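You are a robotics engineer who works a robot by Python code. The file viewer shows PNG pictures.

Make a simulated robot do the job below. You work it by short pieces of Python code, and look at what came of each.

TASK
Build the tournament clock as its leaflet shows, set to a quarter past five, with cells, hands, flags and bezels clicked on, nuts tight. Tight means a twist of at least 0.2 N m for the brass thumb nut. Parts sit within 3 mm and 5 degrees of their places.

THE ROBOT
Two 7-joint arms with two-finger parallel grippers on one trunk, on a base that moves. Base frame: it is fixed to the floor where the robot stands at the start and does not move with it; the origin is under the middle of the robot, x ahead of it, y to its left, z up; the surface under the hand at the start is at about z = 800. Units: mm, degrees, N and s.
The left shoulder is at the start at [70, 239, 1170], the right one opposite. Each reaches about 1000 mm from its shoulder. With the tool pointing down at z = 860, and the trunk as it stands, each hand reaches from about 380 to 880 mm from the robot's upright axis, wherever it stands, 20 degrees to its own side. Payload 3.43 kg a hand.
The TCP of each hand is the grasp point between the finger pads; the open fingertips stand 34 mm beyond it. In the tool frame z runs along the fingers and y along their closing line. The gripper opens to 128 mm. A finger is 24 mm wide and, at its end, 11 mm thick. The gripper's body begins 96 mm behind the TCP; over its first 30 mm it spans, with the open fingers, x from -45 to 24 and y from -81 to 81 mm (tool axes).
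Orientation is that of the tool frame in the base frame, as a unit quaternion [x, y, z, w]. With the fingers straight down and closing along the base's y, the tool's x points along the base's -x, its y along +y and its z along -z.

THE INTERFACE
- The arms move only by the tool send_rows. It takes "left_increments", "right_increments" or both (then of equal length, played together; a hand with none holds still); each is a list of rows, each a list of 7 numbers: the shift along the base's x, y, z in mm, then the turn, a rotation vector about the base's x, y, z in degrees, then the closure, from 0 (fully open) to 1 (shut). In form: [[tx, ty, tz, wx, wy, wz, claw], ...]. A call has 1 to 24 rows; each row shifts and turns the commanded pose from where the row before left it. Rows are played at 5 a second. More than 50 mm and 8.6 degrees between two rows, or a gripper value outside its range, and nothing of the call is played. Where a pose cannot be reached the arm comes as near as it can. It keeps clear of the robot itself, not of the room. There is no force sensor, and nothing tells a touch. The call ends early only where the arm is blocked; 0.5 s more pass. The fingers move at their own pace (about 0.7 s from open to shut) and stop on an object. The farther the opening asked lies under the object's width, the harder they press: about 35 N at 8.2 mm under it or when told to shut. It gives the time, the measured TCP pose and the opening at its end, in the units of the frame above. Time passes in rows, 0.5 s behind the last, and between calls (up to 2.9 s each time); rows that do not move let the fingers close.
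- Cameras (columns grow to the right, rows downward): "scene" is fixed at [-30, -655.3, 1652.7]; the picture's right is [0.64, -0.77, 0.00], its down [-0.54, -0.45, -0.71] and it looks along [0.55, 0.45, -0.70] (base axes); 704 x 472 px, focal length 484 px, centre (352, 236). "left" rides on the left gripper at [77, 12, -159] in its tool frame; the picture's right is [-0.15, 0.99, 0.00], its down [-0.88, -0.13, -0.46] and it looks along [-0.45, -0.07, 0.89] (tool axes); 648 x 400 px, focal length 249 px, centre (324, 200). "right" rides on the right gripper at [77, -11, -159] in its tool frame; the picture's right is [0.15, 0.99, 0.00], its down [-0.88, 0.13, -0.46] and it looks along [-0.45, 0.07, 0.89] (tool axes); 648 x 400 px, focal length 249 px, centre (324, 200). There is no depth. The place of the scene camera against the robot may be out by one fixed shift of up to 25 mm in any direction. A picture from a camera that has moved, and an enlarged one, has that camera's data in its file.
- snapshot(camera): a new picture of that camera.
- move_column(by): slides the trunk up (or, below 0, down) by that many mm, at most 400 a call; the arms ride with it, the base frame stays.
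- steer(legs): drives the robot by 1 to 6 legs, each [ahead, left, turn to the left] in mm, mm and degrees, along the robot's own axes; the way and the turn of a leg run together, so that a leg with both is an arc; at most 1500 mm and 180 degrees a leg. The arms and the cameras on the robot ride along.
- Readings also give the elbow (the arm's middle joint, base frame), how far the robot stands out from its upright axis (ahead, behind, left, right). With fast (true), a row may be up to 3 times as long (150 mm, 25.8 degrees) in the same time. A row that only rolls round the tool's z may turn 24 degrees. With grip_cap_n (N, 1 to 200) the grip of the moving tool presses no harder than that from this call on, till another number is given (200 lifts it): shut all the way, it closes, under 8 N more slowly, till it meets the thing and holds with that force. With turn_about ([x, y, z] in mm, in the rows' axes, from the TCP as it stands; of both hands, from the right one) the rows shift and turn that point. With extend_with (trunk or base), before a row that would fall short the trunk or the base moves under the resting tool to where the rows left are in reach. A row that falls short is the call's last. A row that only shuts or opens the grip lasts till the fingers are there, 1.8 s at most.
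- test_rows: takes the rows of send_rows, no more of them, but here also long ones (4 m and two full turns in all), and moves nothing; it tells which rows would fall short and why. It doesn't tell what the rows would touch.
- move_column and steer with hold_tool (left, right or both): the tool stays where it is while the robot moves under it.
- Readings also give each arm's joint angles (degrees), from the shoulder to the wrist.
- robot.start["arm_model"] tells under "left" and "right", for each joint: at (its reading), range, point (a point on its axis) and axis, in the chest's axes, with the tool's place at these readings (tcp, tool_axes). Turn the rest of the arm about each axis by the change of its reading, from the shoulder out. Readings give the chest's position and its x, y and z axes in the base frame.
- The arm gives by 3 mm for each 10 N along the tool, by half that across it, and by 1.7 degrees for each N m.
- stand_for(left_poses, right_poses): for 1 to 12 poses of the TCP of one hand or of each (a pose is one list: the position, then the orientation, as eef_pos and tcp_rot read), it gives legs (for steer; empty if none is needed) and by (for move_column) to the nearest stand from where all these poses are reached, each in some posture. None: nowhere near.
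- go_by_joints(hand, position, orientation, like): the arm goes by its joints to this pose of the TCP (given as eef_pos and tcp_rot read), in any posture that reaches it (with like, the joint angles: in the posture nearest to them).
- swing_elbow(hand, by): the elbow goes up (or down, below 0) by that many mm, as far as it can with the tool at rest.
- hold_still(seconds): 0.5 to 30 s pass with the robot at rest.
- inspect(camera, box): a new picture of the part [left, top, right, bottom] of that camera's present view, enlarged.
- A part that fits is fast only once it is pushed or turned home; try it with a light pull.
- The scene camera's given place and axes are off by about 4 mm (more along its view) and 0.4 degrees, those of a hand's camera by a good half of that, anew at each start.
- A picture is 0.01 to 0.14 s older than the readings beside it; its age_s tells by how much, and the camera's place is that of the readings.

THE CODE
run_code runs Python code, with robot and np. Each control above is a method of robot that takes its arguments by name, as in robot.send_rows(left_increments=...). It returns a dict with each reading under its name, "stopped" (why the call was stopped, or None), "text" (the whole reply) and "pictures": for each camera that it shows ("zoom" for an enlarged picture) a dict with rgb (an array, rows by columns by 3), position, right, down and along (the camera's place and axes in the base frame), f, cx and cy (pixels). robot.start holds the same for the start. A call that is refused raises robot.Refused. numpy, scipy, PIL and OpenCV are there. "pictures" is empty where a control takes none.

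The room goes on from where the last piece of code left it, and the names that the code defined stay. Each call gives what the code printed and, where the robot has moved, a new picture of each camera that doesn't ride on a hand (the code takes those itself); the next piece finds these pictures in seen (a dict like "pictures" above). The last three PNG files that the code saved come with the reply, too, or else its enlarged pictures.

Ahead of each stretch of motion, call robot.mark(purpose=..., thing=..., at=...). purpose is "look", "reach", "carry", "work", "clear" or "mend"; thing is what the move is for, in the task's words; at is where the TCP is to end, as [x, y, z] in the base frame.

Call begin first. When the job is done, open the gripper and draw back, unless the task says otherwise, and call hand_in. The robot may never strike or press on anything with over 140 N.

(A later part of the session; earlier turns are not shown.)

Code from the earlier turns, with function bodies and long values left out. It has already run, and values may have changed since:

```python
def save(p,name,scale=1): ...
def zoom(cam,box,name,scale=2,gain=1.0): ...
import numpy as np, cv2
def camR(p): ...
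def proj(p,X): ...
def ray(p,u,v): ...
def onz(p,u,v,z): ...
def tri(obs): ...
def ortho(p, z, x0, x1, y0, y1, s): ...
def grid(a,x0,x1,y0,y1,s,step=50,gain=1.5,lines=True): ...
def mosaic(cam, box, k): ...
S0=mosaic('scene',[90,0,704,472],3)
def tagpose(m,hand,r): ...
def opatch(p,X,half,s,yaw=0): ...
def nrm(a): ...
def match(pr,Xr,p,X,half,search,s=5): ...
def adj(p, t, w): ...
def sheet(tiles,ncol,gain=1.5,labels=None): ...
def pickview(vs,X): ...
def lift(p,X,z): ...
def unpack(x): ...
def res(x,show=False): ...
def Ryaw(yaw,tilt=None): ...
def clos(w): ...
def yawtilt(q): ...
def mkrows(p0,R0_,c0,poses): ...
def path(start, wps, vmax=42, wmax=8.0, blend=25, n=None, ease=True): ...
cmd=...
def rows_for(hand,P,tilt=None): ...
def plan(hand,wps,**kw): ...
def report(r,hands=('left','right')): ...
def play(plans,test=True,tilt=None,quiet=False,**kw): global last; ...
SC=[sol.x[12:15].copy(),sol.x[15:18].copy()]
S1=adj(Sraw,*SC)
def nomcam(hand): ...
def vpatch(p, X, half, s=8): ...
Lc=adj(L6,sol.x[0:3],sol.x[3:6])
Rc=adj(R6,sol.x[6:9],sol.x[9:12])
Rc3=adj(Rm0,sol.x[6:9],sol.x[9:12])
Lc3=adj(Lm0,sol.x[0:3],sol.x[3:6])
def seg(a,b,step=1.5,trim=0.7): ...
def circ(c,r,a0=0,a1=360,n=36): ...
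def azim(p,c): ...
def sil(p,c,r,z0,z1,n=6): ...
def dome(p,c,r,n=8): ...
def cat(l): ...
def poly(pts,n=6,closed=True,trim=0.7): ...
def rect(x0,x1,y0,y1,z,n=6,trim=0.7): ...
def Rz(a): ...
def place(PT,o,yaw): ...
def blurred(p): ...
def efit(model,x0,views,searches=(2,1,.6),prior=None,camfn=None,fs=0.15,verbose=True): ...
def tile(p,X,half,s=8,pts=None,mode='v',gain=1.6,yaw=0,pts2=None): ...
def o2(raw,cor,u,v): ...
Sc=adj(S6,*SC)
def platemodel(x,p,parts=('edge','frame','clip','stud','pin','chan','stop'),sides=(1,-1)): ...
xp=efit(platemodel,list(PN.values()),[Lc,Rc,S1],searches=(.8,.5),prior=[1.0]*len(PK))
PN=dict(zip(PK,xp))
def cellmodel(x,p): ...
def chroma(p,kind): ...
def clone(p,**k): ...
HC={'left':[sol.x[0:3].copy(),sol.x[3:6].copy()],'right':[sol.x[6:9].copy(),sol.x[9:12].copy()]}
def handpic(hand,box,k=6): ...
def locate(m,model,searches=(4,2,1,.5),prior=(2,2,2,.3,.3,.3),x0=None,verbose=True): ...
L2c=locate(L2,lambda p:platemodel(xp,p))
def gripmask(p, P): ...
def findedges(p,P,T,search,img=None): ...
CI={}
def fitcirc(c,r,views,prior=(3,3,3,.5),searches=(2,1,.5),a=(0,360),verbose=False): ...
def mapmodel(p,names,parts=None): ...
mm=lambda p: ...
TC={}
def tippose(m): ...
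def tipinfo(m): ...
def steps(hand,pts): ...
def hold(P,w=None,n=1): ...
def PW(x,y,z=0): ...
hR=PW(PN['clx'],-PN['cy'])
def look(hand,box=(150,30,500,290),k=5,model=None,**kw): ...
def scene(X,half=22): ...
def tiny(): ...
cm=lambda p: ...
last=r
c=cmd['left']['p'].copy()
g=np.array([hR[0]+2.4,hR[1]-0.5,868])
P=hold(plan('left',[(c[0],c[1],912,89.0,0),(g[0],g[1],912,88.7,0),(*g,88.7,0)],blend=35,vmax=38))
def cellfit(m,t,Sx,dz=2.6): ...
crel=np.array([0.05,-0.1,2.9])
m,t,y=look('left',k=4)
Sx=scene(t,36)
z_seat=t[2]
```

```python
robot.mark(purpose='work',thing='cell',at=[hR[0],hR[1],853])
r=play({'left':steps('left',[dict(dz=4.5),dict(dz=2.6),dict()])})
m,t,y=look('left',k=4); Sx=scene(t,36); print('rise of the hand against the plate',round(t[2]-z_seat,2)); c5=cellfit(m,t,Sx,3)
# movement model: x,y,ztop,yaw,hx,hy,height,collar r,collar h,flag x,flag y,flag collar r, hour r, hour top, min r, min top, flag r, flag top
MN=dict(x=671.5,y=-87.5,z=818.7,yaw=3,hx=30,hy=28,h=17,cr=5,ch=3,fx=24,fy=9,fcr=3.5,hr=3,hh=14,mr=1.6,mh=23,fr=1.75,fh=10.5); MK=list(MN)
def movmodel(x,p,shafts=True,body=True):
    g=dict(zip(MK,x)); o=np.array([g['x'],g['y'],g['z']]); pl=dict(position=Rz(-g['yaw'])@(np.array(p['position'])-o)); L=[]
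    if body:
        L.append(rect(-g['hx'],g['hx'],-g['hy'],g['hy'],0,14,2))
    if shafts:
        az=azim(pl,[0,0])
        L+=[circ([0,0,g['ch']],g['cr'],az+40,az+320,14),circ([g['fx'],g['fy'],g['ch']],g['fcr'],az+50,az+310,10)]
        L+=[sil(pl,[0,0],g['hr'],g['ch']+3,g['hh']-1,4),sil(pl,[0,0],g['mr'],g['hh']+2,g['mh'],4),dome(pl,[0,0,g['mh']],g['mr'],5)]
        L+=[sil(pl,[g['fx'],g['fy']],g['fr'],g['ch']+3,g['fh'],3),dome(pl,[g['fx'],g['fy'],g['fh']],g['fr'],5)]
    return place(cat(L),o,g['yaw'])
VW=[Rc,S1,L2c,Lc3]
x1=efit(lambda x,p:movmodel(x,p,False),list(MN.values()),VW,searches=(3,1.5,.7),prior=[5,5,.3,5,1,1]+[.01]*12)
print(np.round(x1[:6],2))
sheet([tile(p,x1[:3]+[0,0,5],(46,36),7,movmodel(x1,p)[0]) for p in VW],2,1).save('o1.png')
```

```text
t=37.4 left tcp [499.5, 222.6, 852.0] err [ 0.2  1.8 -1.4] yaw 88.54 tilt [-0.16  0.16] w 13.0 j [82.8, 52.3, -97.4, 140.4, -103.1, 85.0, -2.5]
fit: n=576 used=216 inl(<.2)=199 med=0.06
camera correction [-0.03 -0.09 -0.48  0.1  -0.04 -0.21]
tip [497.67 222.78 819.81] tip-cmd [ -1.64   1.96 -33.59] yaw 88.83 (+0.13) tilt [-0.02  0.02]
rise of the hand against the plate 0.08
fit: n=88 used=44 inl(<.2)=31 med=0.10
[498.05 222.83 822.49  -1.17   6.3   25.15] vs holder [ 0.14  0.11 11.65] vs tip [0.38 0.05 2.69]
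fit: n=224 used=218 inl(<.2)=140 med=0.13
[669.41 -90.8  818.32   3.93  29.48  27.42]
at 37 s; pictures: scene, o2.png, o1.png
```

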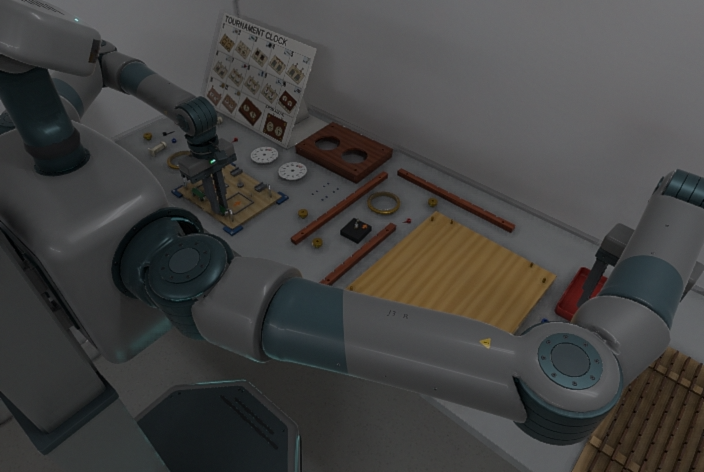

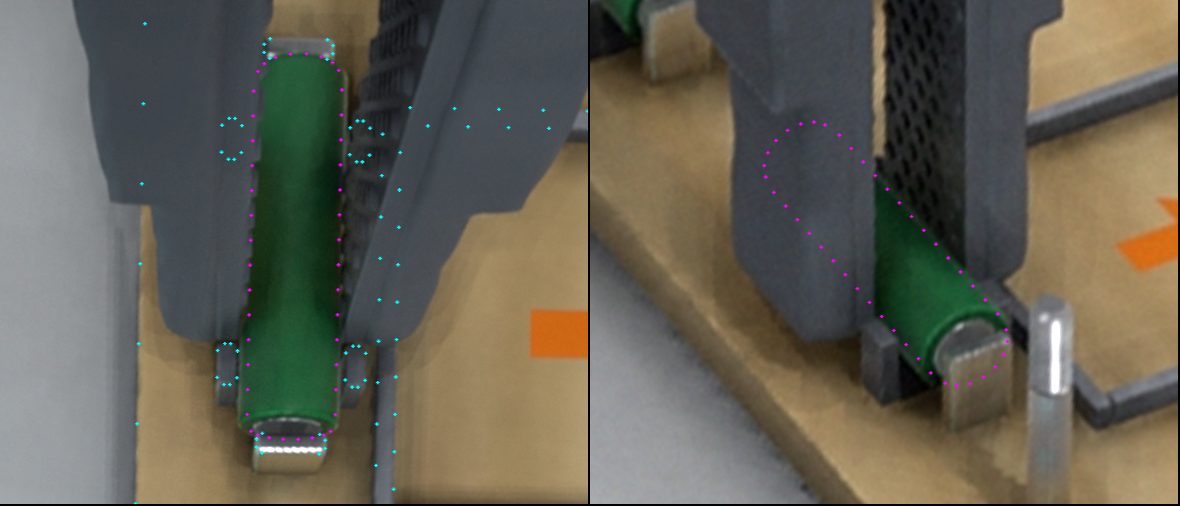

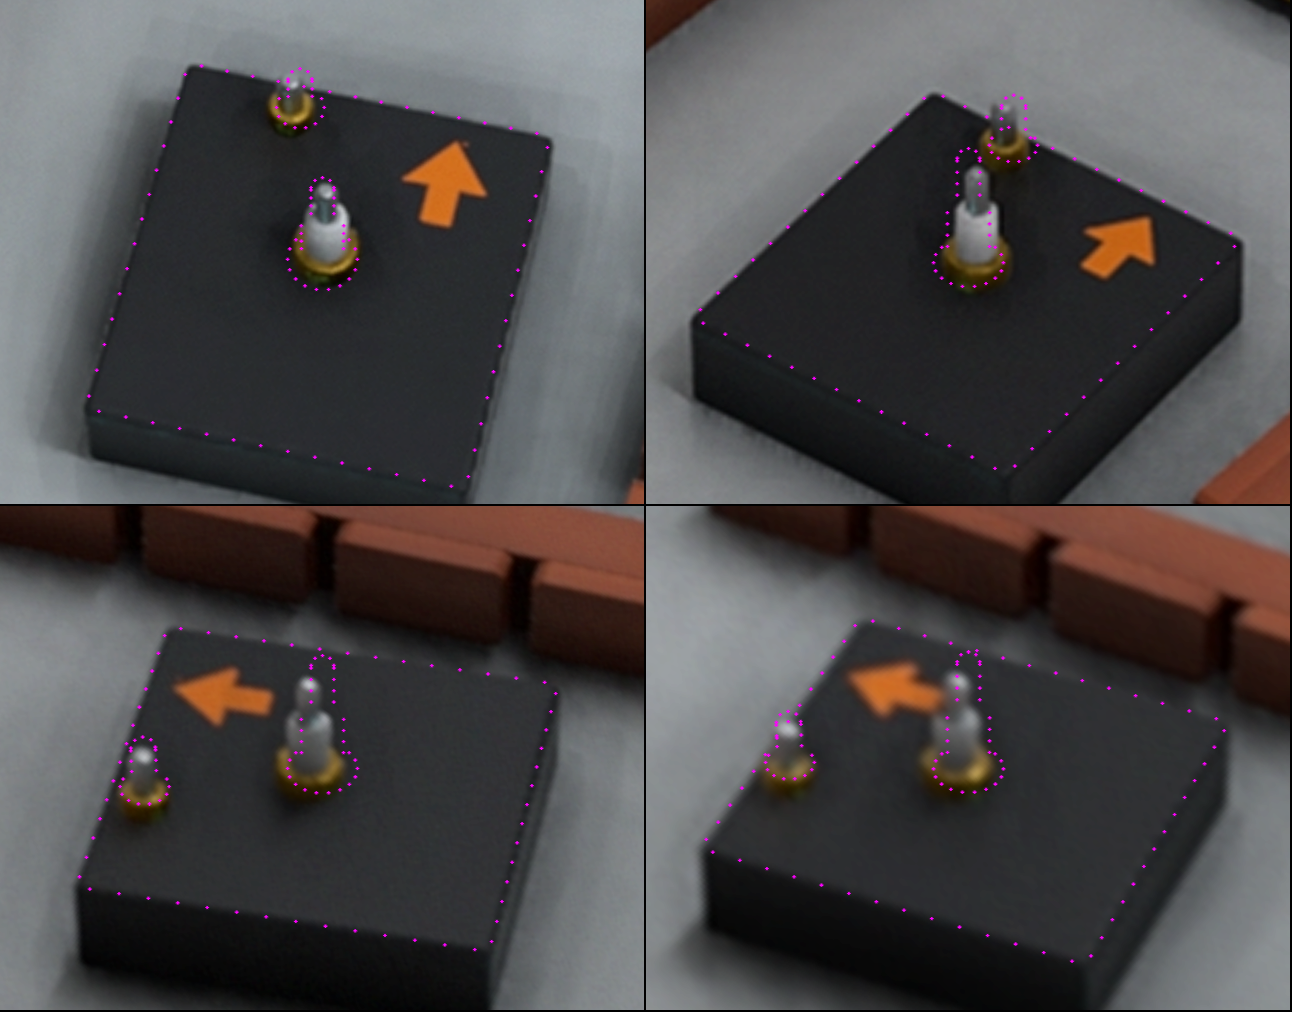

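```python
MN=dict(x=669.4,y=-90.8,z=818.4,yaw=3.93,hx=29.6,hy=27.6,h=17,cr=5,ch=2.5,fx=24,fy=10.5,fcr=3.5,hr=3,hh=12,mr=1.6,mh=19.5,fr=1.75,fh=8.5,sx=2); MK=list(MN)
def movmodel(x,p,shafts=True,body=True):
    g=dict(zip(MK,x)); o=np.array([g['x'],g['y'],g['z']]); pl=dict(position=Rz(-g['yaw'])@(np.array(p['position'])-o)); L=[]
    if body: L.append(rect(-g['hx'],g['hx'],-g['hy'],g['hy'],0,14,2))
    if shafts:
        c=[g['sx'],0]; f=[g['fx'],g['fy']]; az=azim(pl,c)
        L+=[circ([*c,g['ch']],g['cr'],az+40,az+130,6),circ([*c,g['ch']],g['cr'],az-130,az-40,6),circ([*f,g['ch']],g['fcr'],az+50,az+130,4),circ([*f,g['ch']],g['fcr'],az-130,az-50,4)]
        L+=[sil(pl,c,g['hr'],g['ch']+3,g['hh']-1,4),sil(pl,c,g['mr'],g['hh']+2,g['mh'],4),dome(pl,[*c,g['mh']],g['mr'],5)]
        L+=[sil(pl,f,g['fr'],g['ch']+3,g['fh'],3),dome(pl,[*f,g['fh']],g['fr'],5)]
    return place(cat(L),o,g['yaw'])
x1=efit(movmodel,list(MN.values()),VW,searches=(1.2,.8,.5),prior=[5,5,.3,5,1,1]+[1]*13); MN=dict(zip(MK,x1)); print({k:round(float(v),2) for k,v in MN.items()})
c=cmd['left']['p'].copy(); OF0=np.array([-1.7,2.0,-31.8])
g=np.array([x1[0],x1[1],828])-OF0
robot.mark(purpose='clear',thing='cell',at=[c[0],c[1],880])
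P1=steps('left',[dict(w=22,dz=-1.5),dict(dz=4)])
P2=path(P1[-1],[(c[0],c[1],905,88.7,24),(g[0],g[1],905,x1[3]+2,68),(*g,x1[3],68)],blend=32,vmax=38)
play({'left':P1},quiet=True)
robot.mark(purpose='reach',thing='clock movement',at=g.tolist())
r=play({'left':hold(P2)})
for n,X in (('h3',[499.1,-150.8,817.3]),('h4',[713.9,-154.9,817.4])): CI[n]=fitcirc(X,3.3,[Rc,S1,L2c] if n=='h4' else [Rc3,Lc3])
def mv1map(p): return cat([mapmodel(p,['h2','nutA','nutB','h4']),movmodel(x1,p)])
m,t,y=look('left',box=(100,0,560,290),k=4,model=mv1map)
sheet([tile(m,x1[:3],(60,50),6,movmodel(x1,m)[0],mode='o',gain=2)],1,1).save('o1.png')
```

```text
fit: n=432 used=423 inl(<.2)=275 med=0.13
{'x': 669.4, 'y': -90.86, 'z': 818.34, 'yaw': 3.94, 'hx': 29.47, 'hy': 27.46, 'h': 17.0, 'cr': 4.52, 'ch': 3.77, 'fx': 23.82, 'fy': 10.54, 'fcr': 3.15, 'hr': 3.06, 'hh': 12.0, 'mr': 1.53, 'mh': 17.85, 'fr': 1.88, 'fh': 9.24, 'sx': 1.96}
t=42.1 left tcp [670.0, -93.1, 859.8] err [-1.1 -0.2  0. ] yaw 3.90 tilt [0. 0.] w 67.9 j [86.6, 4.4, -95.7, 88.6, -93.5, 83.9, -91.6]
fit: n=204 used=177 inl(<.2)=132 med=0.08
camera correction [-1.72  5.05  0.15 -1.26 -0.24  0.08]
tip [669.31 -92.97 827.82] tip-cmd [ -1.79  -0.11 -31.98] yaw 4.33 (+0.40) tilt [0.17 1.35]
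at 42 s; pictures: scene, o1.png
```

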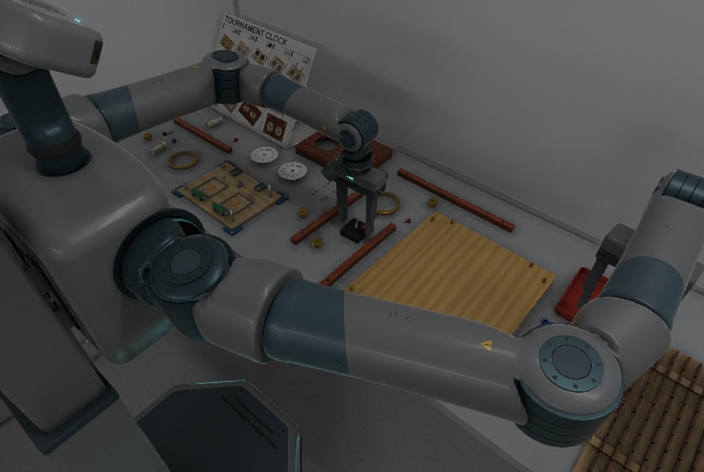

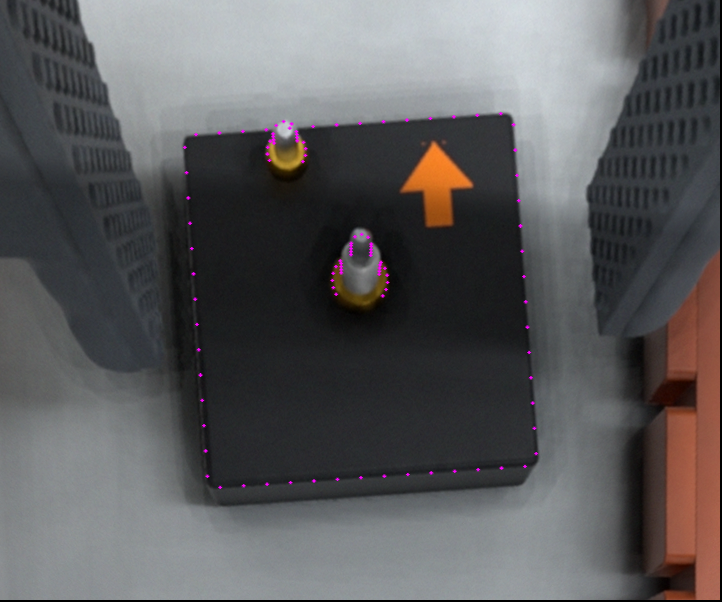

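```python
g=cmd['left']['p']+[0,1.9,-18.7]
robot.mark(purpose='reach',thing='clock movement',at=g.tolist())
r=play({'left':steps('left',[dict(dy=1.9,dz=-7,w=65),dict(dz=-7.7),dict(dz=-4),dict(),dict(w=0)])})
m,t,y=look('left',box=(100,0,560,290),k=4,model=lambda p:mapmodel(p,['h2','nutA','nutB','h4']),prior=(1,1,1,.05,.05,.05))
x1b=efit(movmodel,x1,[m],searches=(2,1,.5),prior=[5,5,.01,5]+[.001]*15); print(np.round(x1b[:4],2),'vs tip',np.round(x1b[:3]-t,2),x1b[3]-y)
sheet([tile(m,x1[:3],(50,42),6,movmodel(x1b,m)[0],mode='o',gain=2)],1,1).save('o1.png')
```

```text
t=44.0 left tcp [669.7, -90.1, 840.7] err [-1.4  0.9 -0.4] yaw 3.78 tilt [0.11 0.  ] w 54.8 j [85.2, 4.5, -96.7, 88.1, -94.7, 82.8, -91.9]
fit: n=96 used=72 inl(<.2)=67 med=0.07
camera correction [-0.45 -1.28 -0.66 -0.    0.02 -0.08]
tip [668.24 -90.51 809.49] tip-cmd [ -2.86   0.44 -31.61] yaw 3.98 (+0.04) tilt [0.08 0.26]
fit: n=108 used=91 inl(<.2)=67 med=0.11
[669.65 -90.45 818.34   3.63] vs tip [1.41 0.06 8.85] -0.3475378797519917
at 44 s; pictures: scene, o1.png
```

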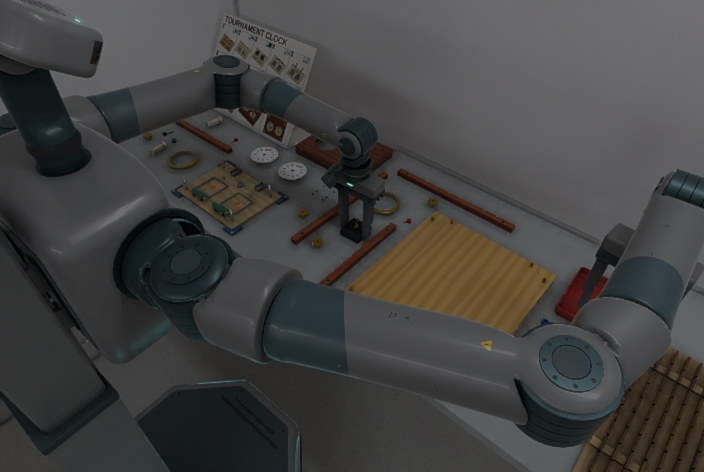

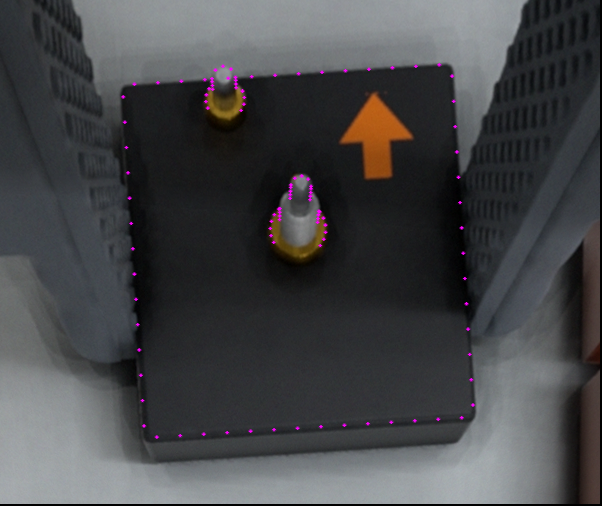

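```python
fL=PW(0,PN['fy']); fR=PW(0,-PN['fy']); print(fL,fR)
c=cmd['left']['p'].copy(); g=np.array([fL[0]-1.3,fL[1],833])-OF0
robot.mark(purpose='carry',thing='clock movement',at=g.tolist())
r=play({'left':hold(plan('left',[(c[0],c[1],912,3.9,0),(g[0],g[1],912,-.95,0),(*g,-.95,0)],blend=35,vmax=38))})
def movfit(m,t,y,Sx,target,rel=(1.3,0,8.85),show=True,views=None):
    x0=np.array(list(MN.values())); x0[:3]=t+Rz(y)@np.array(rel); x0[3]=(y+90)%180-90
    vs=[clone(m,nomask=1)]+([Sx] if Sx is not None else [])
    x=efit(movmodel,x0,vs,searches=(1.5,.8,.5),prior=[5,5,1 if Sx is not None else .02,5]+[.001]*15)
    print('movement vs frame',np.round(x[:3]-target,2),'yaw',round(x[3]-PN['yaw'],2),'vs tip',np.round(Rz(-y)@(x[:3]-t),2))
    if show: sheet([tile(p,x[:3]-[0,0,5],(50,46),7,movmodel(x,p)[0],mode=md,gain=2,pts2=platemodel(xp,p)[0]) for p,md in zip(vs,'ov')],2,1).save('o1.png')
    return x
m,t,y=look('left',box=(120,30,520,290)); Sx=scene(t,36); xm=movfit(m,t,y,Sx,fL)
```

```text
[546.55977495 319.16776558 810.8438214 ] [544.49851172 214.7782431  810.8438214 ]
t=47.8 left tcp [544.7, 319.1, 864.0] err [-2.3  1.9 -0.8] yaw -0.92 tilt [0.   0.23] w 54.8 j [85.0, 64.9, -96.8, 131.2, -99.1, 82.9, -114.0]
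fit: n=576 used=322 inl(<.2)=247 med=0.08
camera correction [-0.96 -0.88 -0.99  0.06 -0.06 -0.29]
tip [544.19 319.56 831.83] tip-cmd [ -2.77   2.39 -32.97] yaw -0.84 (+0.11) tilt [0.07 0.13]
fit: n=216 used=172 inl(<.2)=89 med=0.20
movement vs frame [-1.78  0.4  30.63] yaw -0.21 vs tip [0.58 0.01 9.64]
at 48 s; pictures: scene, o1.png
```

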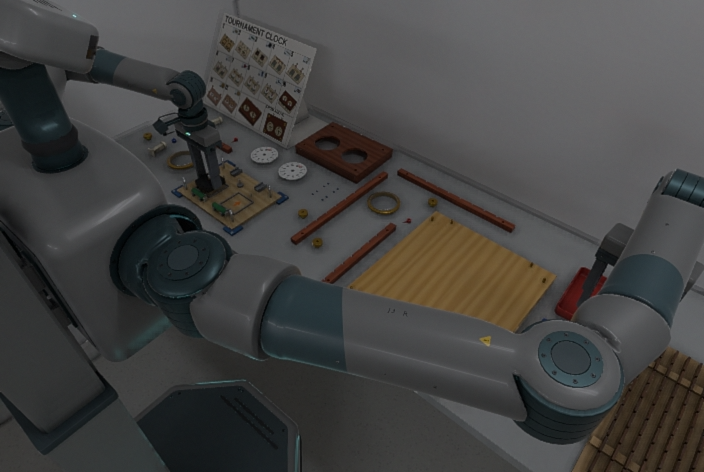

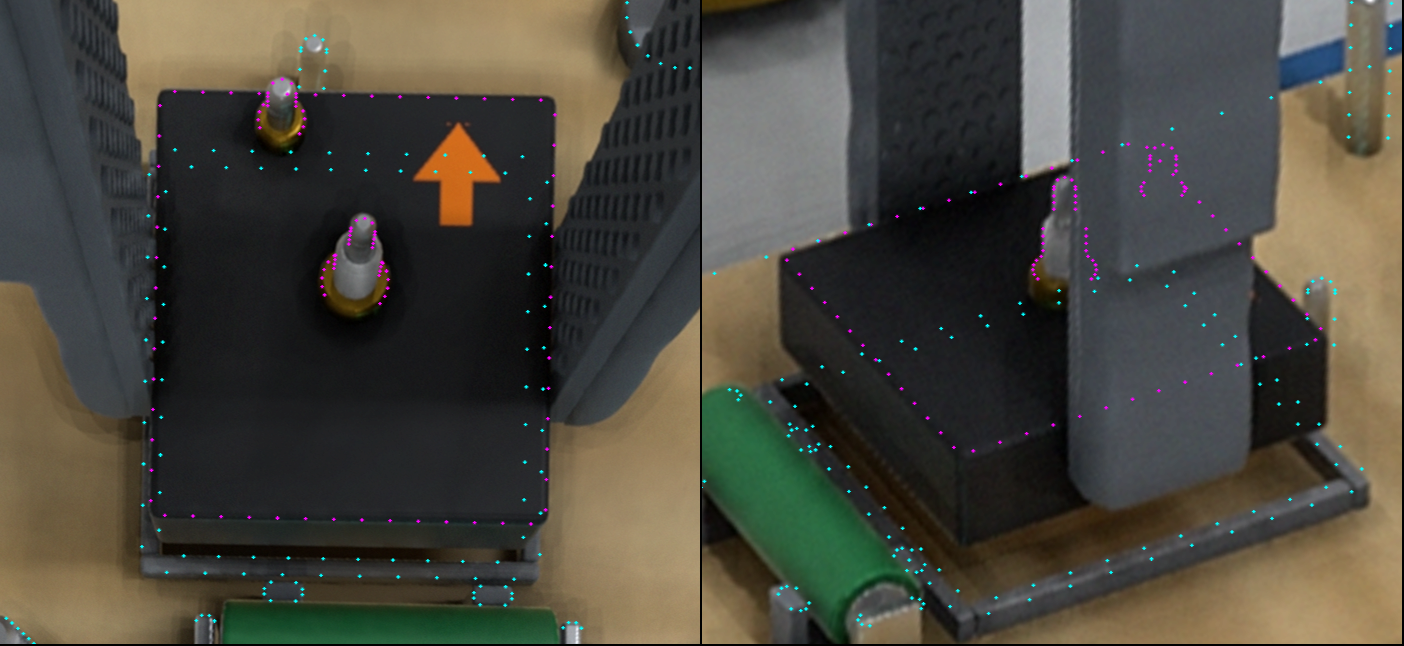

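```python
robot.mark(purpose='carry',thing='clock movement',at=[fL[0],fL[1],858])
r=play({'left':steps('left',[dict(dx=1.4,dy=-.4,dz=-4,dyaw=.1),dict(dz=-2)])})
m,t,y=look('left',box=(120,30,520,290)); Sx=scene(t,36); xm=movfit(m,t,y,Sx,fL,rel=(.9,0,8.9))
```

```text
t=48.6 left tcp [547.3, 318.2, 858.2] err [-1.1  1.4 -0.6] yaw -0.92 tilt [0.12 0.23] w 54.8 j [84.4, 64.5, -96.9, 130.6, -99.6, 82.6, -114.0]
fit: n=576 used=311 inl(<.2)=248 med=0.08
camera correction [-0.94 -0.79 -0.4   0.11 -0.01 -0.2 ]
tip [546.45 318.77 826.67] tip-cmd [ -1.91   2.   -32.13] yaw -0.82 (+0.03) tilt [0.07 0.19]
fit: n=216 used=170 inl(<.2)=101 med=0.16
movement vs frame [ 0.65 -0.4  25.59] yaw -0.03 vs tip [0.77 0.01 9.77]
at 49 s; pictures: scene, o1.png
```

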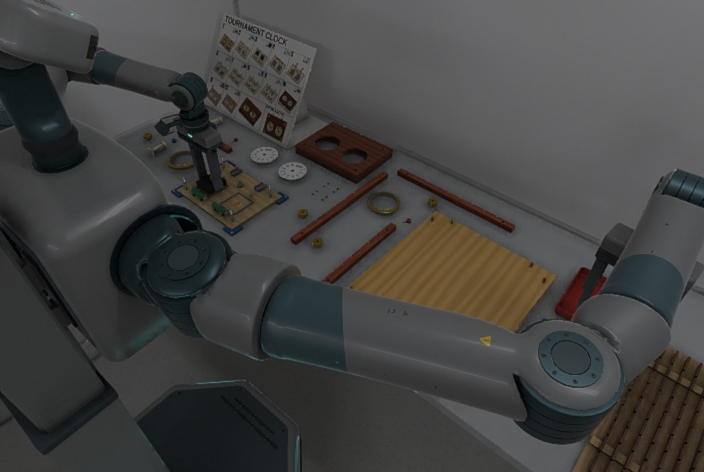

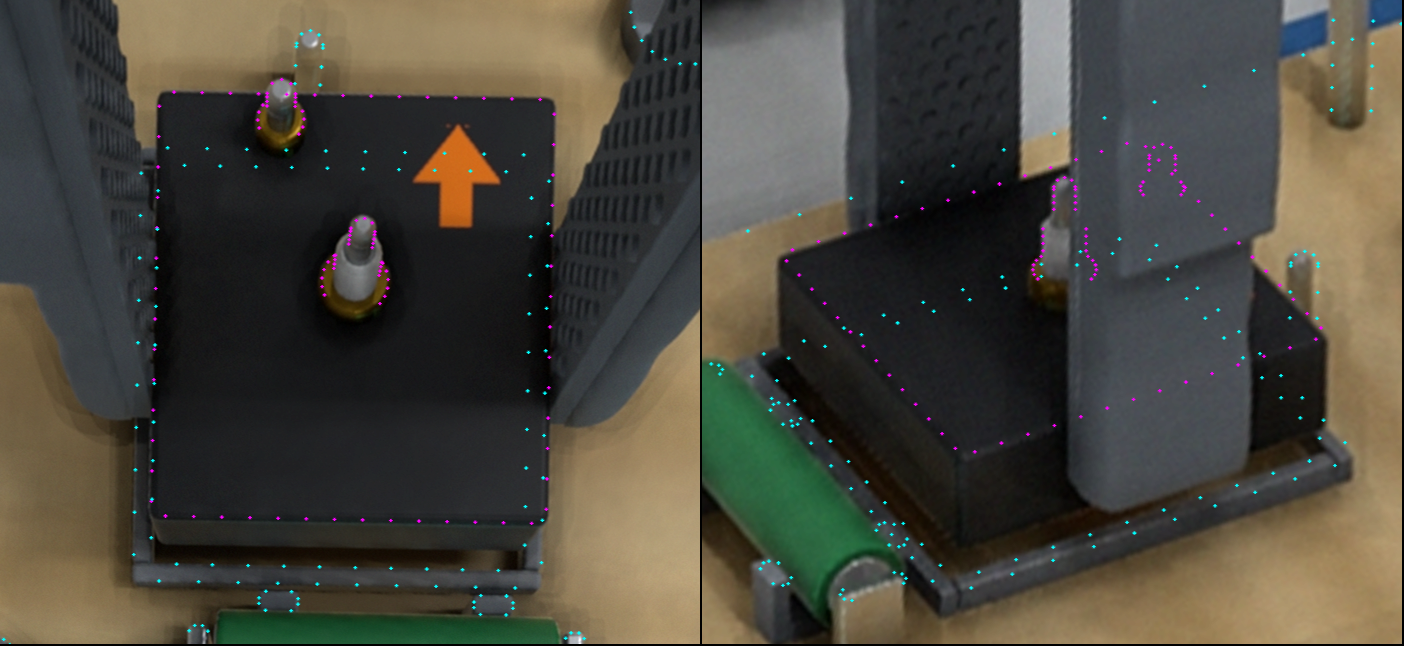

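```python
robot.mark(purpose='carry',thing='clock movement',at=[fL[0],fL[1],850])
r=play({'left':steps('left',[dict(dx=-.65,dy=.35,dz=-1),dict(dz=-2),dict(dz=-3),dict(dz=-2.5),dict(dz=-1.5)])})
m,t,y=look('left',box=(120,30,520,290))
Sx=scene(PW(10,0,10),44); Sl=locate(Sx,lambda p:platemodel(xp,p),searches=(1,.5),prior=(.001,.001,.001,.1,.1,.1)); print(Sl['dx'])
xm=movfit(m,t,y,Sl,fL,rel=(.9,0,9.3))
```

```text
t=49.7 left tcp [545.7, 319.0, 850.0] err [-2.   1.9  1.2] yaw -1.03 tilt [0.12 0.23] w 54.8 j [83.5, 64.5, -97.3, 130.4, -100.7, 81.9, -114.2]
fit: n=576 used=291 inl(<.2)=220 med=0.09
camera correction [-1.21 -0.23  0.74  0.06  0.08 -0.21]
tip [545.9  319.89 818.85] tip-cmd [ -1.81   2.77 -29.95] yaw -0.86 (-0.01) tilt [0.07 0.16]
fit: n=576 used=508 inl(<.2)=406 med=0.10
camera correction [ 0.    0.   -0.   -0.   -0.03  0.01]
[ 1.40005553e-05  1.20978026e-05 -1.89413515e-05 -2.31820949e-03
 -3.31828955e-02  5.48142193e-03]
fit: n=216 used=174 inl(<.2)=129 med=0.11
movement vs frame [ 0.66  0.64 17.1 ] yaw 0.11 vs tip [ 1.32 -0.06  9.1 ]
at 50 s; pictures: scene, o1.png
```

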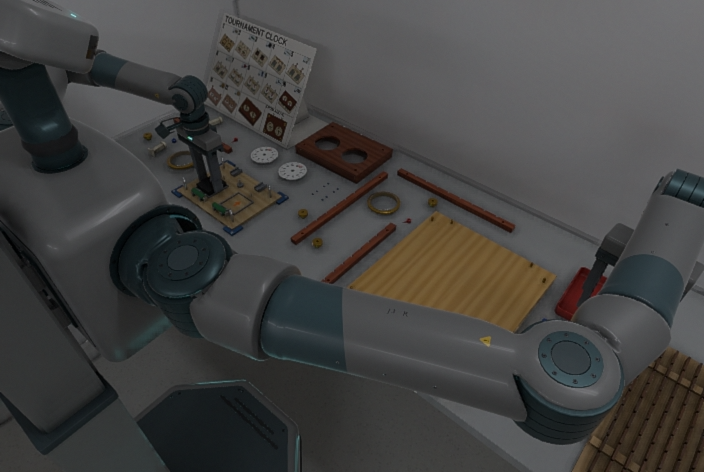

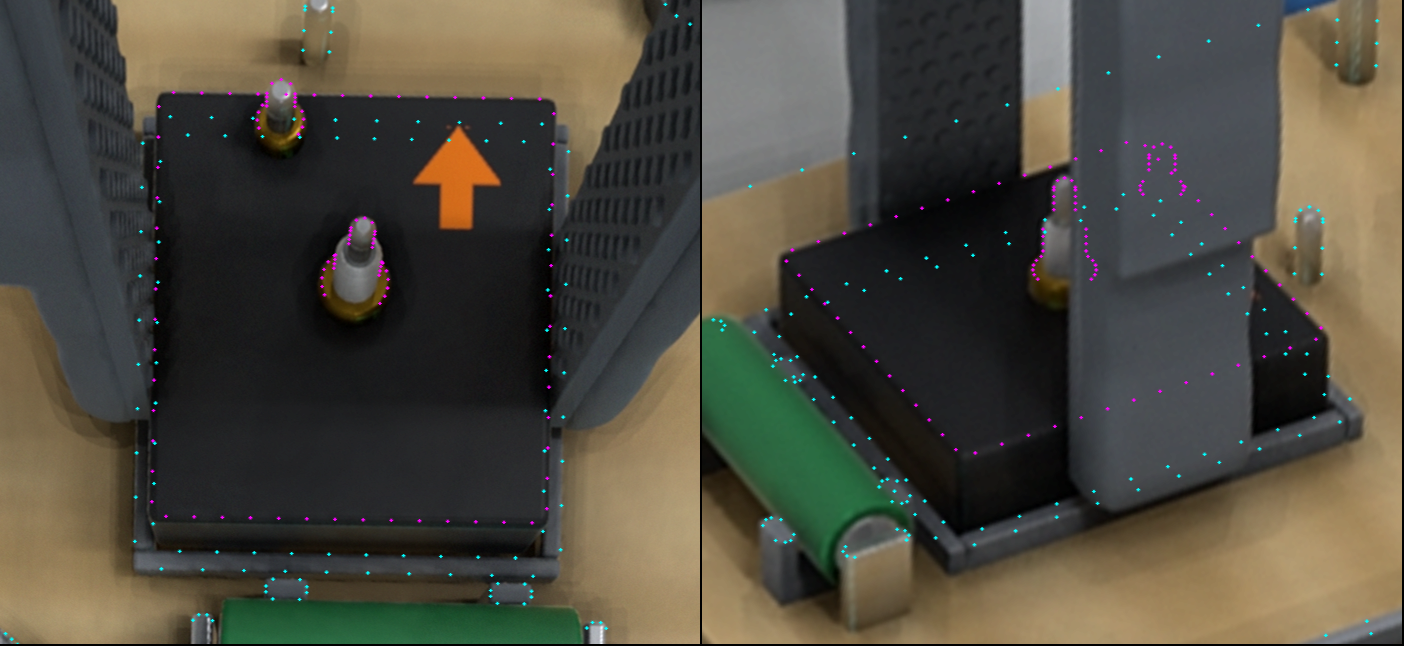

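```python
S0c=adj(S0,*SC)
R2=handpic('right',[170,40,480,270],6)
x2=x1.copy(); x2[:4]=[655,-657,818.4,-6]
R2a=adj(R2,*HC['right'])
x2=efit(lambda x,p:movmodel(x,p,False),x2,[R2a],searches=(5,3,1),prior=[9,9,.01,9]+[.001]*15); print(np.round(x2[:4],2))
x2=efit(movmodel,x2,[S0c,Rc3],searches=(3,1.5,.7),prior=[9,9,.1,9]+[.001]*15); print(np.round(x2[:4],2))
def rockmodel(x,p,hole=True):
    # x,y,ztop,yaw,half length,half width,hole r
    L=[rect(-x[5],x[5],-x[4],x[4],0,16,1.5)]
    if hole: L.append(circ([0,0,0],x[6],n=20))
    return place(cat(L),x[:3],x[3])
xr=efit(rockmodel,[506.6,-636.3,813.2,4.5,65,5.5,3.4],[S0c,Rc3],searches=(2,1,.5),prior=[3,3,1,3,3,1,.5]); print(np.round(xr,2))
R2c=locate(R2,lambda p:cat([movmodel(x2,p),rockmodel(xr,p)]),x0=np.r_[HC['right'][0],HC['right'][1]],prior=(1.5,1.5,1.5,.05,.05,.05))
sheet([tile(R2c,[610,-640,812],(90,125),4,cat([movmodel(x2,R2c),rockmodel(xr,R2c)])[0],mode='o',gain=1.8),tile(S0c,[610,-640,812],(90,125),4,cat([movmodel(x2,S0c),rockmodel(xr,S0c)])[0],mode='o',gain=1.8)],2,1).save('o1.png')
tp=np.array(last['right_eef_pos'])-[0,0,32]
Rt=Ryaw(-186).as_matrix()
pcs=[tp+Rt@np.array([11.55,s*45.7,0]) for s in (1,-1)]
T_=[];BK=[]
for X in pcs: T_.append(tile(R2c,X,(10,10),25,mode='o',yaw=-186,gain=2.2)); BK.append(tile.back)
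sheet(T_,2,1).save('o2.png')
B=(510,830,420,720,4.0)
sheet([np.array(grid(ortho(L2c,812,510,670,540,720,4),510,670,540,720,4,step=10,lines=False)),np.array(grid(ortho(S1,812,670,830,440,620,4),670,830,440,620,4,step=10,lines=False))],2,1).save('o3.png')
```

```text
fit: n=56 used=56 inl(<.2)=27 med=0.58
[ 658.14 -654.7   818.4    -7.1 ]
fit: n=216 used=209 inl(<.2)=127 med=0.13
[ 655.19 -656.88  818.1    -6.99]
fit: n=168 used=168 inl(<.2)=165 med=0.05
[ 506.52 -636.8   813.1     5.03   65.03    5.89    3.4 ]
fit: n=192 used=192 inl(<.2)=131 med=0.12
camera correction [ 1.03 -3.47  7.42  0.5   0.38  0.08]
at 50 s; pictures: o1.png, o2.png, o3.png
```

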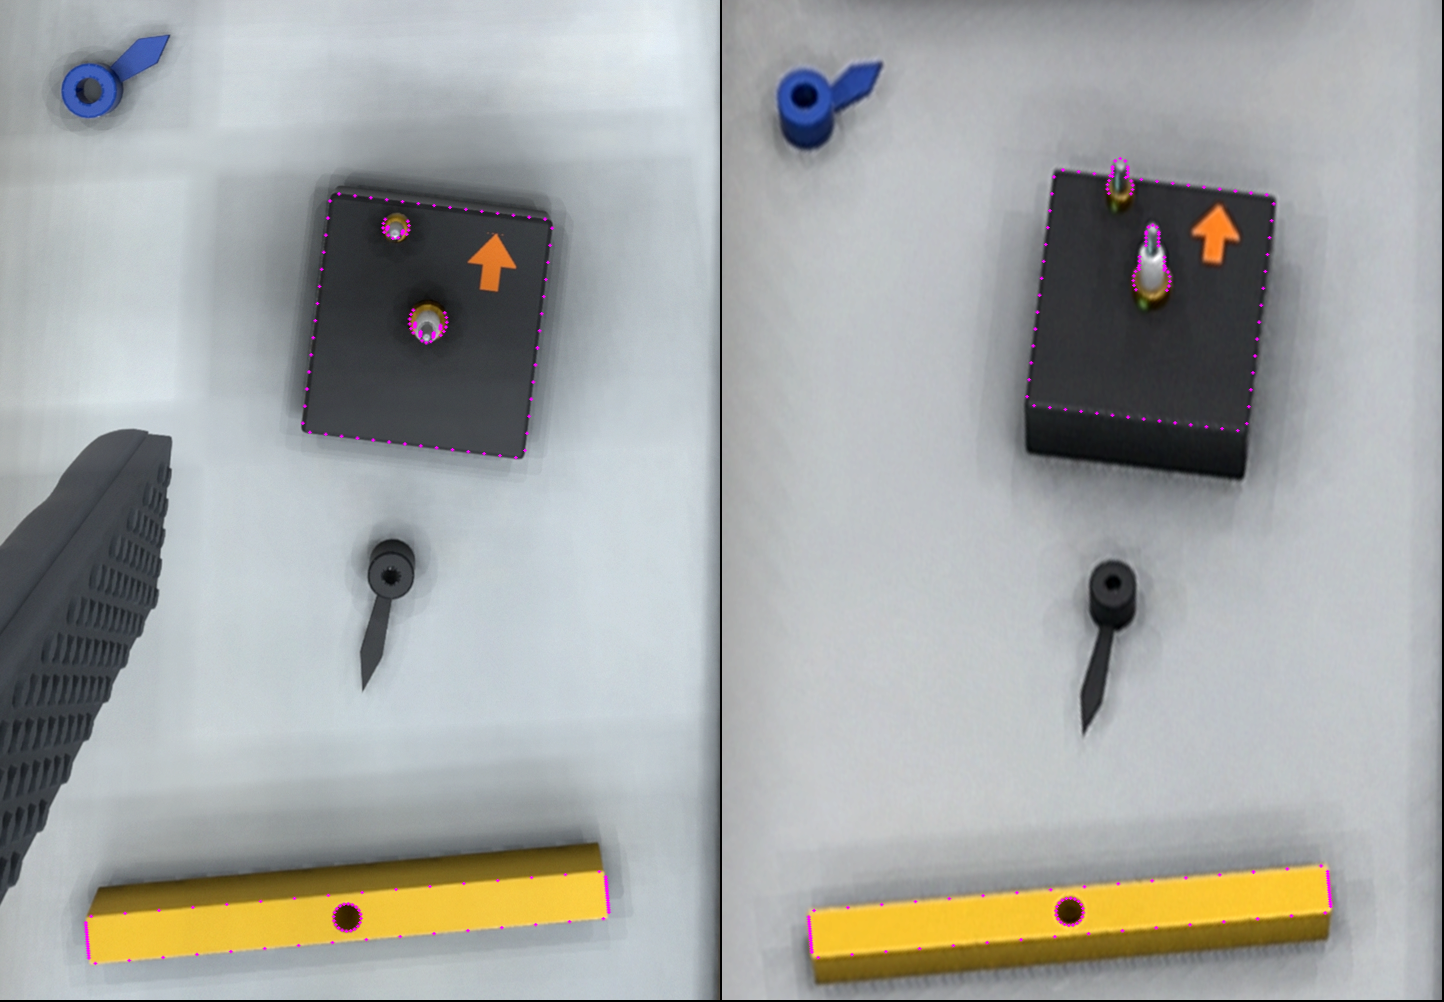

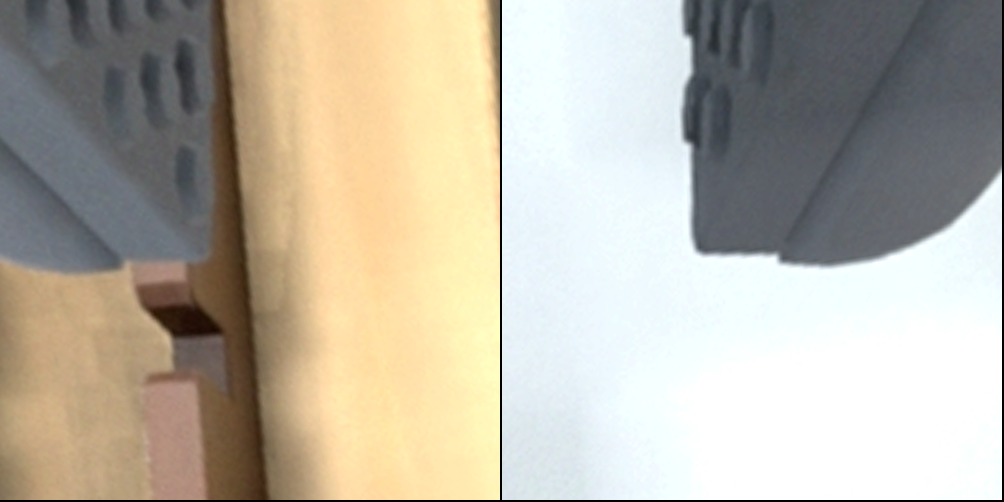

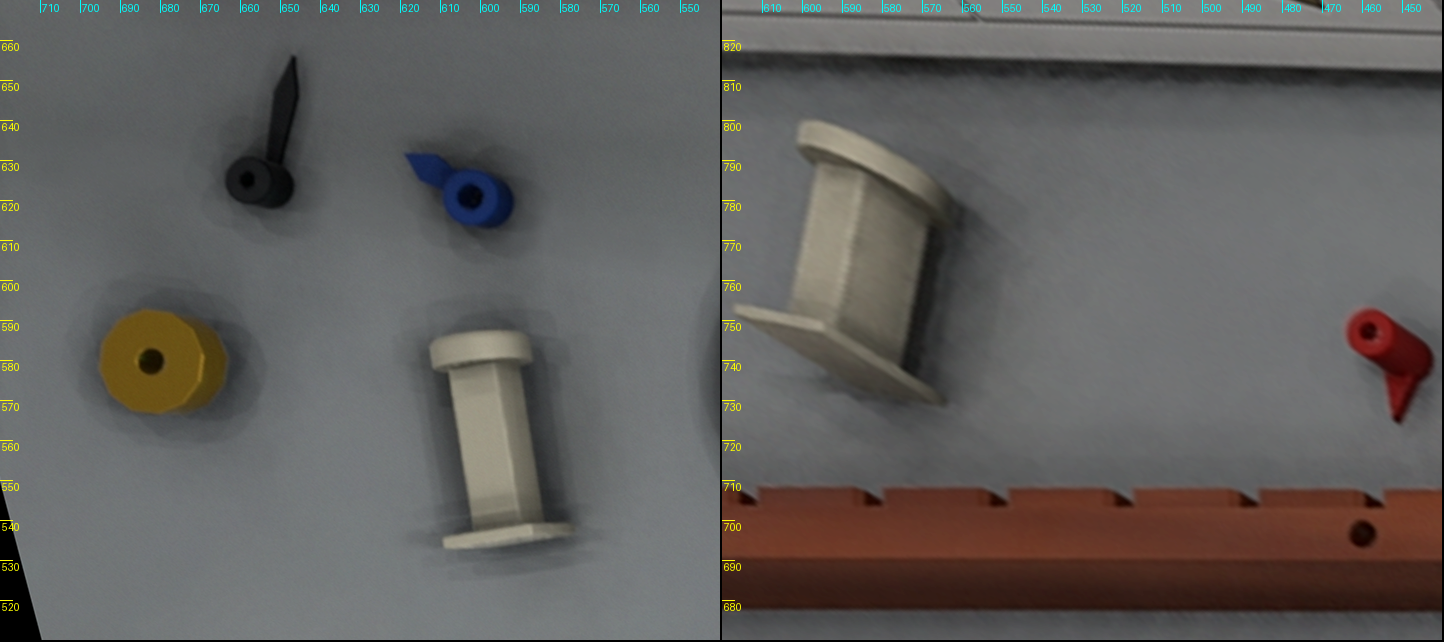

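```python
def camdir(p,u,v): return camR(p)@ray(p,u,v)
a=camdir(*BK[0](210,259.5)); b=camdir(*BK[1](194,252.5))
Rn=camR(adj(clone(R2,**R2['raw']),*HC['right']))@Ryaw(-186).as_matrix()
A_=np.linalg.lstsq(np.c_[a,-b],91.47*Rn[:,1],rcond=None); print(A_[:2])
mid=(a*A_[0][0]+b*A_[0][1])/2-11.55*Rn[:,0]
TC['right']=dict(t=-Rn.T@mid,R=Rn); print(TC['right'],TC['left'])
tipinfo(adj(R2,*HC['right'])); tipinfo(R2c)
# button: x,y,z of stem centre, yaw, stem half width, foot inner x, foot outer x, foot half y, foot half z, cap inner x, cap outer x, cap r
BN=dict(x=558,y=597,z=811.4,yaw=7,sw=6,fi=-21,fo=-24,fy=13,fz=10,ci=21,co=27,cr=10); BKy=list(BN)
def butmodel(x,p):
    g=dict(zip(BKy,x)); o=np.array(x[:3]); cp=Rz(-g['yaw'])@(np.array(p['position'])-o); L=[]; w=g['sw']
    sd=np.sign(cp[1]) if abs(cp[1])>w else 0
    for s in (1,-1): L.append(seg([g['fi']+9,s*w,w],[g['ci']-5,s*w,w],8))
    if abs(cp[1])>30: L.append(seg([g['fi']+9,sd*w,-w],[g['ci']-5,sd*w,-w],8))
    L.append(rect(g['fo'],g['fi'],-g['fy'],g['fy'],g['fz'],5,.8))
    xf=g['fo'] if cp[0]<g['fo'] else g['fi']
    if abs(cp[0])>60:
        for s in (1,-1): L.append(seg([xf,s*g['fy'],-g['fz']],[xf,s*g['fy'],g['fz']],5,2))
        L.append(seg([xf,-g['fy'],-g['fz']],[xf,g['fy'],-g['fz']],5,2))
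    a0=np.arctan2(cp[1],cp[2]); t=(a0+np.linspace(-1.3,1.3,10))[:,None]
    for xx in (g['ci'],g['co']): L.append((np.array([xx,0,0])+g['cr']*np.c_[0*t,np.sin(t),np.cos(t)],np.c_[0*t,np.cos(t),-np.sin(t)]))
    for s in (1,-1):
        q=g['cr']*np.array([0,np.sin(a0+s*np.pi/2),np.cos(a0+s*np.pi/2)]); L.append(seg(q+[g['ci'],0,0],q+[g['co'],0,0],3,1))
    return place(cat(L),o,g['yaw'])
VW=[Lc,S1,L2c]
xb1=efit(butmodel,list(BN.values()),VW,searches=(2.5,1.5,.8,.5),prior=[5,5,1,5,.5,2,2,2,1,2,2,1]); print(dict(zip(BKy,np.round(xb1,2))))
xb2=xb1.copy(); xb2[:4]=[767,586,xb1[2],-10]
xb2=efit(butmodel,xb2,[Rc,S1],searches=(3,1.5,.8,.5),prior=[5,5,.01,5]+[.001]*8); print(np.round(xb2[:4],2))
sheet([tile(p,xb1[:3],(36,30),7,butmodel(xb1,p)[0]) for p in VW]+[tile(p,xb2[:3],(36,30),7,butmodel(xb2,p)[0]) for p in (Rc,S1)],3,1).save('o1.png')
```

```text
(array([205.78480409, 200.4119848 ]), array([0.0940559]))
{'t': array([  74.24139715,  -11.91072952, -187.33537039]), 'R': array([[ 0.14776729,  0.98890654,  0.00957177],
       [-0.88013235,  0.13601734, -0.45487168],
       [-0.45110016,  0.0587083 ,  0.89054771]])} {'t': array([  76.77920661,   11.2906183 , -191.05821464]), 'R': array([[-0.15128332,  0.988556  , -0.00213453],
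       [-0.87913494, -0.13558326, -0.45698926],
       [-0.45192641, -0.06732504,  0.88949891]])}
tip [ 659.07 -666.36  961.84] tip-cmd [  4.07  -1.36 -28.16] yaw 174.00 (+0.00) tilt [ 0. -0.]
tip [ 656.94 -667.94  955.94] tip-cmd [  1.94  -2.94 -34.06] yaw 173.99 (-0.01) tilt [-0.01  0.65]
fit: n=240 used=236 inl(<.2)=169 med=0.11
{'x': np.float64(558.17), 'y': np.float64(595.59), 'z': np.float64(812.13), 'yaw': np.float64(9.01), 'sw': np.float64(5.74), 'fi': np.float64(-21.01), 'fo': np.float64(-23.73), 'fy': np.float64(10.93), 'fz': np.float64(10.55), 'ci': np.float64(20.73), 'co': np.float64(27.01), 'cr': np.float64(10.78)}
Traceback (most recent call last):
  File "code45", line 29, in <module>
    xb2=efit(butmodel,xb2,[Rc,S1],searches=(3,1.5,.8,.5),prior=[5,5,.01,5]+[.001]*8); print(np.round(xb2[:4],2))
ValueError: operands could not be broadcast together with shapes (70,2) (85,2)
at 50 s; pictures: none, as the robot has not moved
```

```python
def butmodel(x,p):
    g=dict(zip(BKy,x)); o=np.array(x[:3]); cp=Rz(-g['yaw'])@(np.array(p['position'])-o); L=[]; w=g['sw']
    sd=np.sign(cp[1]); far=abs(cp[1])>40
    for s in (1,-1): L.append(seg([g['fi']+9,s*w,w],[g['ci']-5,s*w,w],8))
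    L.append(seg([g['fi']+9,sd*w,-w if far else w],[g['ci']-5,sd*w,-w if far else w],8))
    L.append(rect(g['fo'],g['fi'],-g['fy'],g['fy'],g['fz'],5,.8))
    xf=g['fo'] if cp[0]<g['fo'] else g['fi']
    for s in (1,-1): L.append(seg([xf,s*g['fy'],-g['fz']],[xf,s*g['fy'],g['fz']],5,2))
    L.append(seg([xf,-g['fy'],-g['fz']],[xf,g['fy'],-g['fz']],5,2))
    a0=np.arctan2(cp[1],cp[2]); t=(a0+np.linspace(-1.3,1.3,10))[:,None]
    for xx in (g['ci'],g['co']): L.append((np.array([xx,0,0])+g['cr']*np.c_[0*t,np.sin(t),np.cos(t)],np.c_[0*t,np.cos(t),-np.sin(t)]))
    for s in (1,-1):
        q=g['cr']*np.array([0,np.sin(a0+s*np.pi/2),np.cos(a0+s*np.pi/2)]); L.append(seg(q+[g['ci'],0,0],q+[g['co'],0,0],3,1))
    return place(cat(L),o,g['yaw'])
xb2=xb1.copy(); xb2[:4]=[767,586,xb1[2],-10]
xb2=efit(butmodel,xb2,[Rc,S1],searches=(3,1.5,.8,.5),prior=[5,5,.01,5]+[.001]*8); print(np.round(xb2[:4],2))
sheet([tile(p,xb1[:3],(36,30),7,butmodel(xb1,p)[0]) for p in VW]+[tile(p,xb2[:3],(36,30),7,butmodel(xb2,p)[0]) for p in (Rc,S1)],3,1).save('o1.png')
tp=np.array([499,-155,1095.]); T_=[];BK2=[]
for p,X,md in ((Rc,tp+[-11.5,64.8,0],'o'),(Rc3,tp+[-11.5,-64.8,0],'o'),(Sc,tp+[0,64.8,0],'v')):
    T_.append(tile(p,X,(16,14),15,mode=md,gain=2.2)); BK2.append(tile.back)
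sheet(T_,3,1).save('o2.png')
```

```text
fit: n=170 used=96 inl(<.2)=56 med=0.16
[765.33 585.29 812.13 -11.11]
at 50 s; pictures: o1.png, o2.png
```

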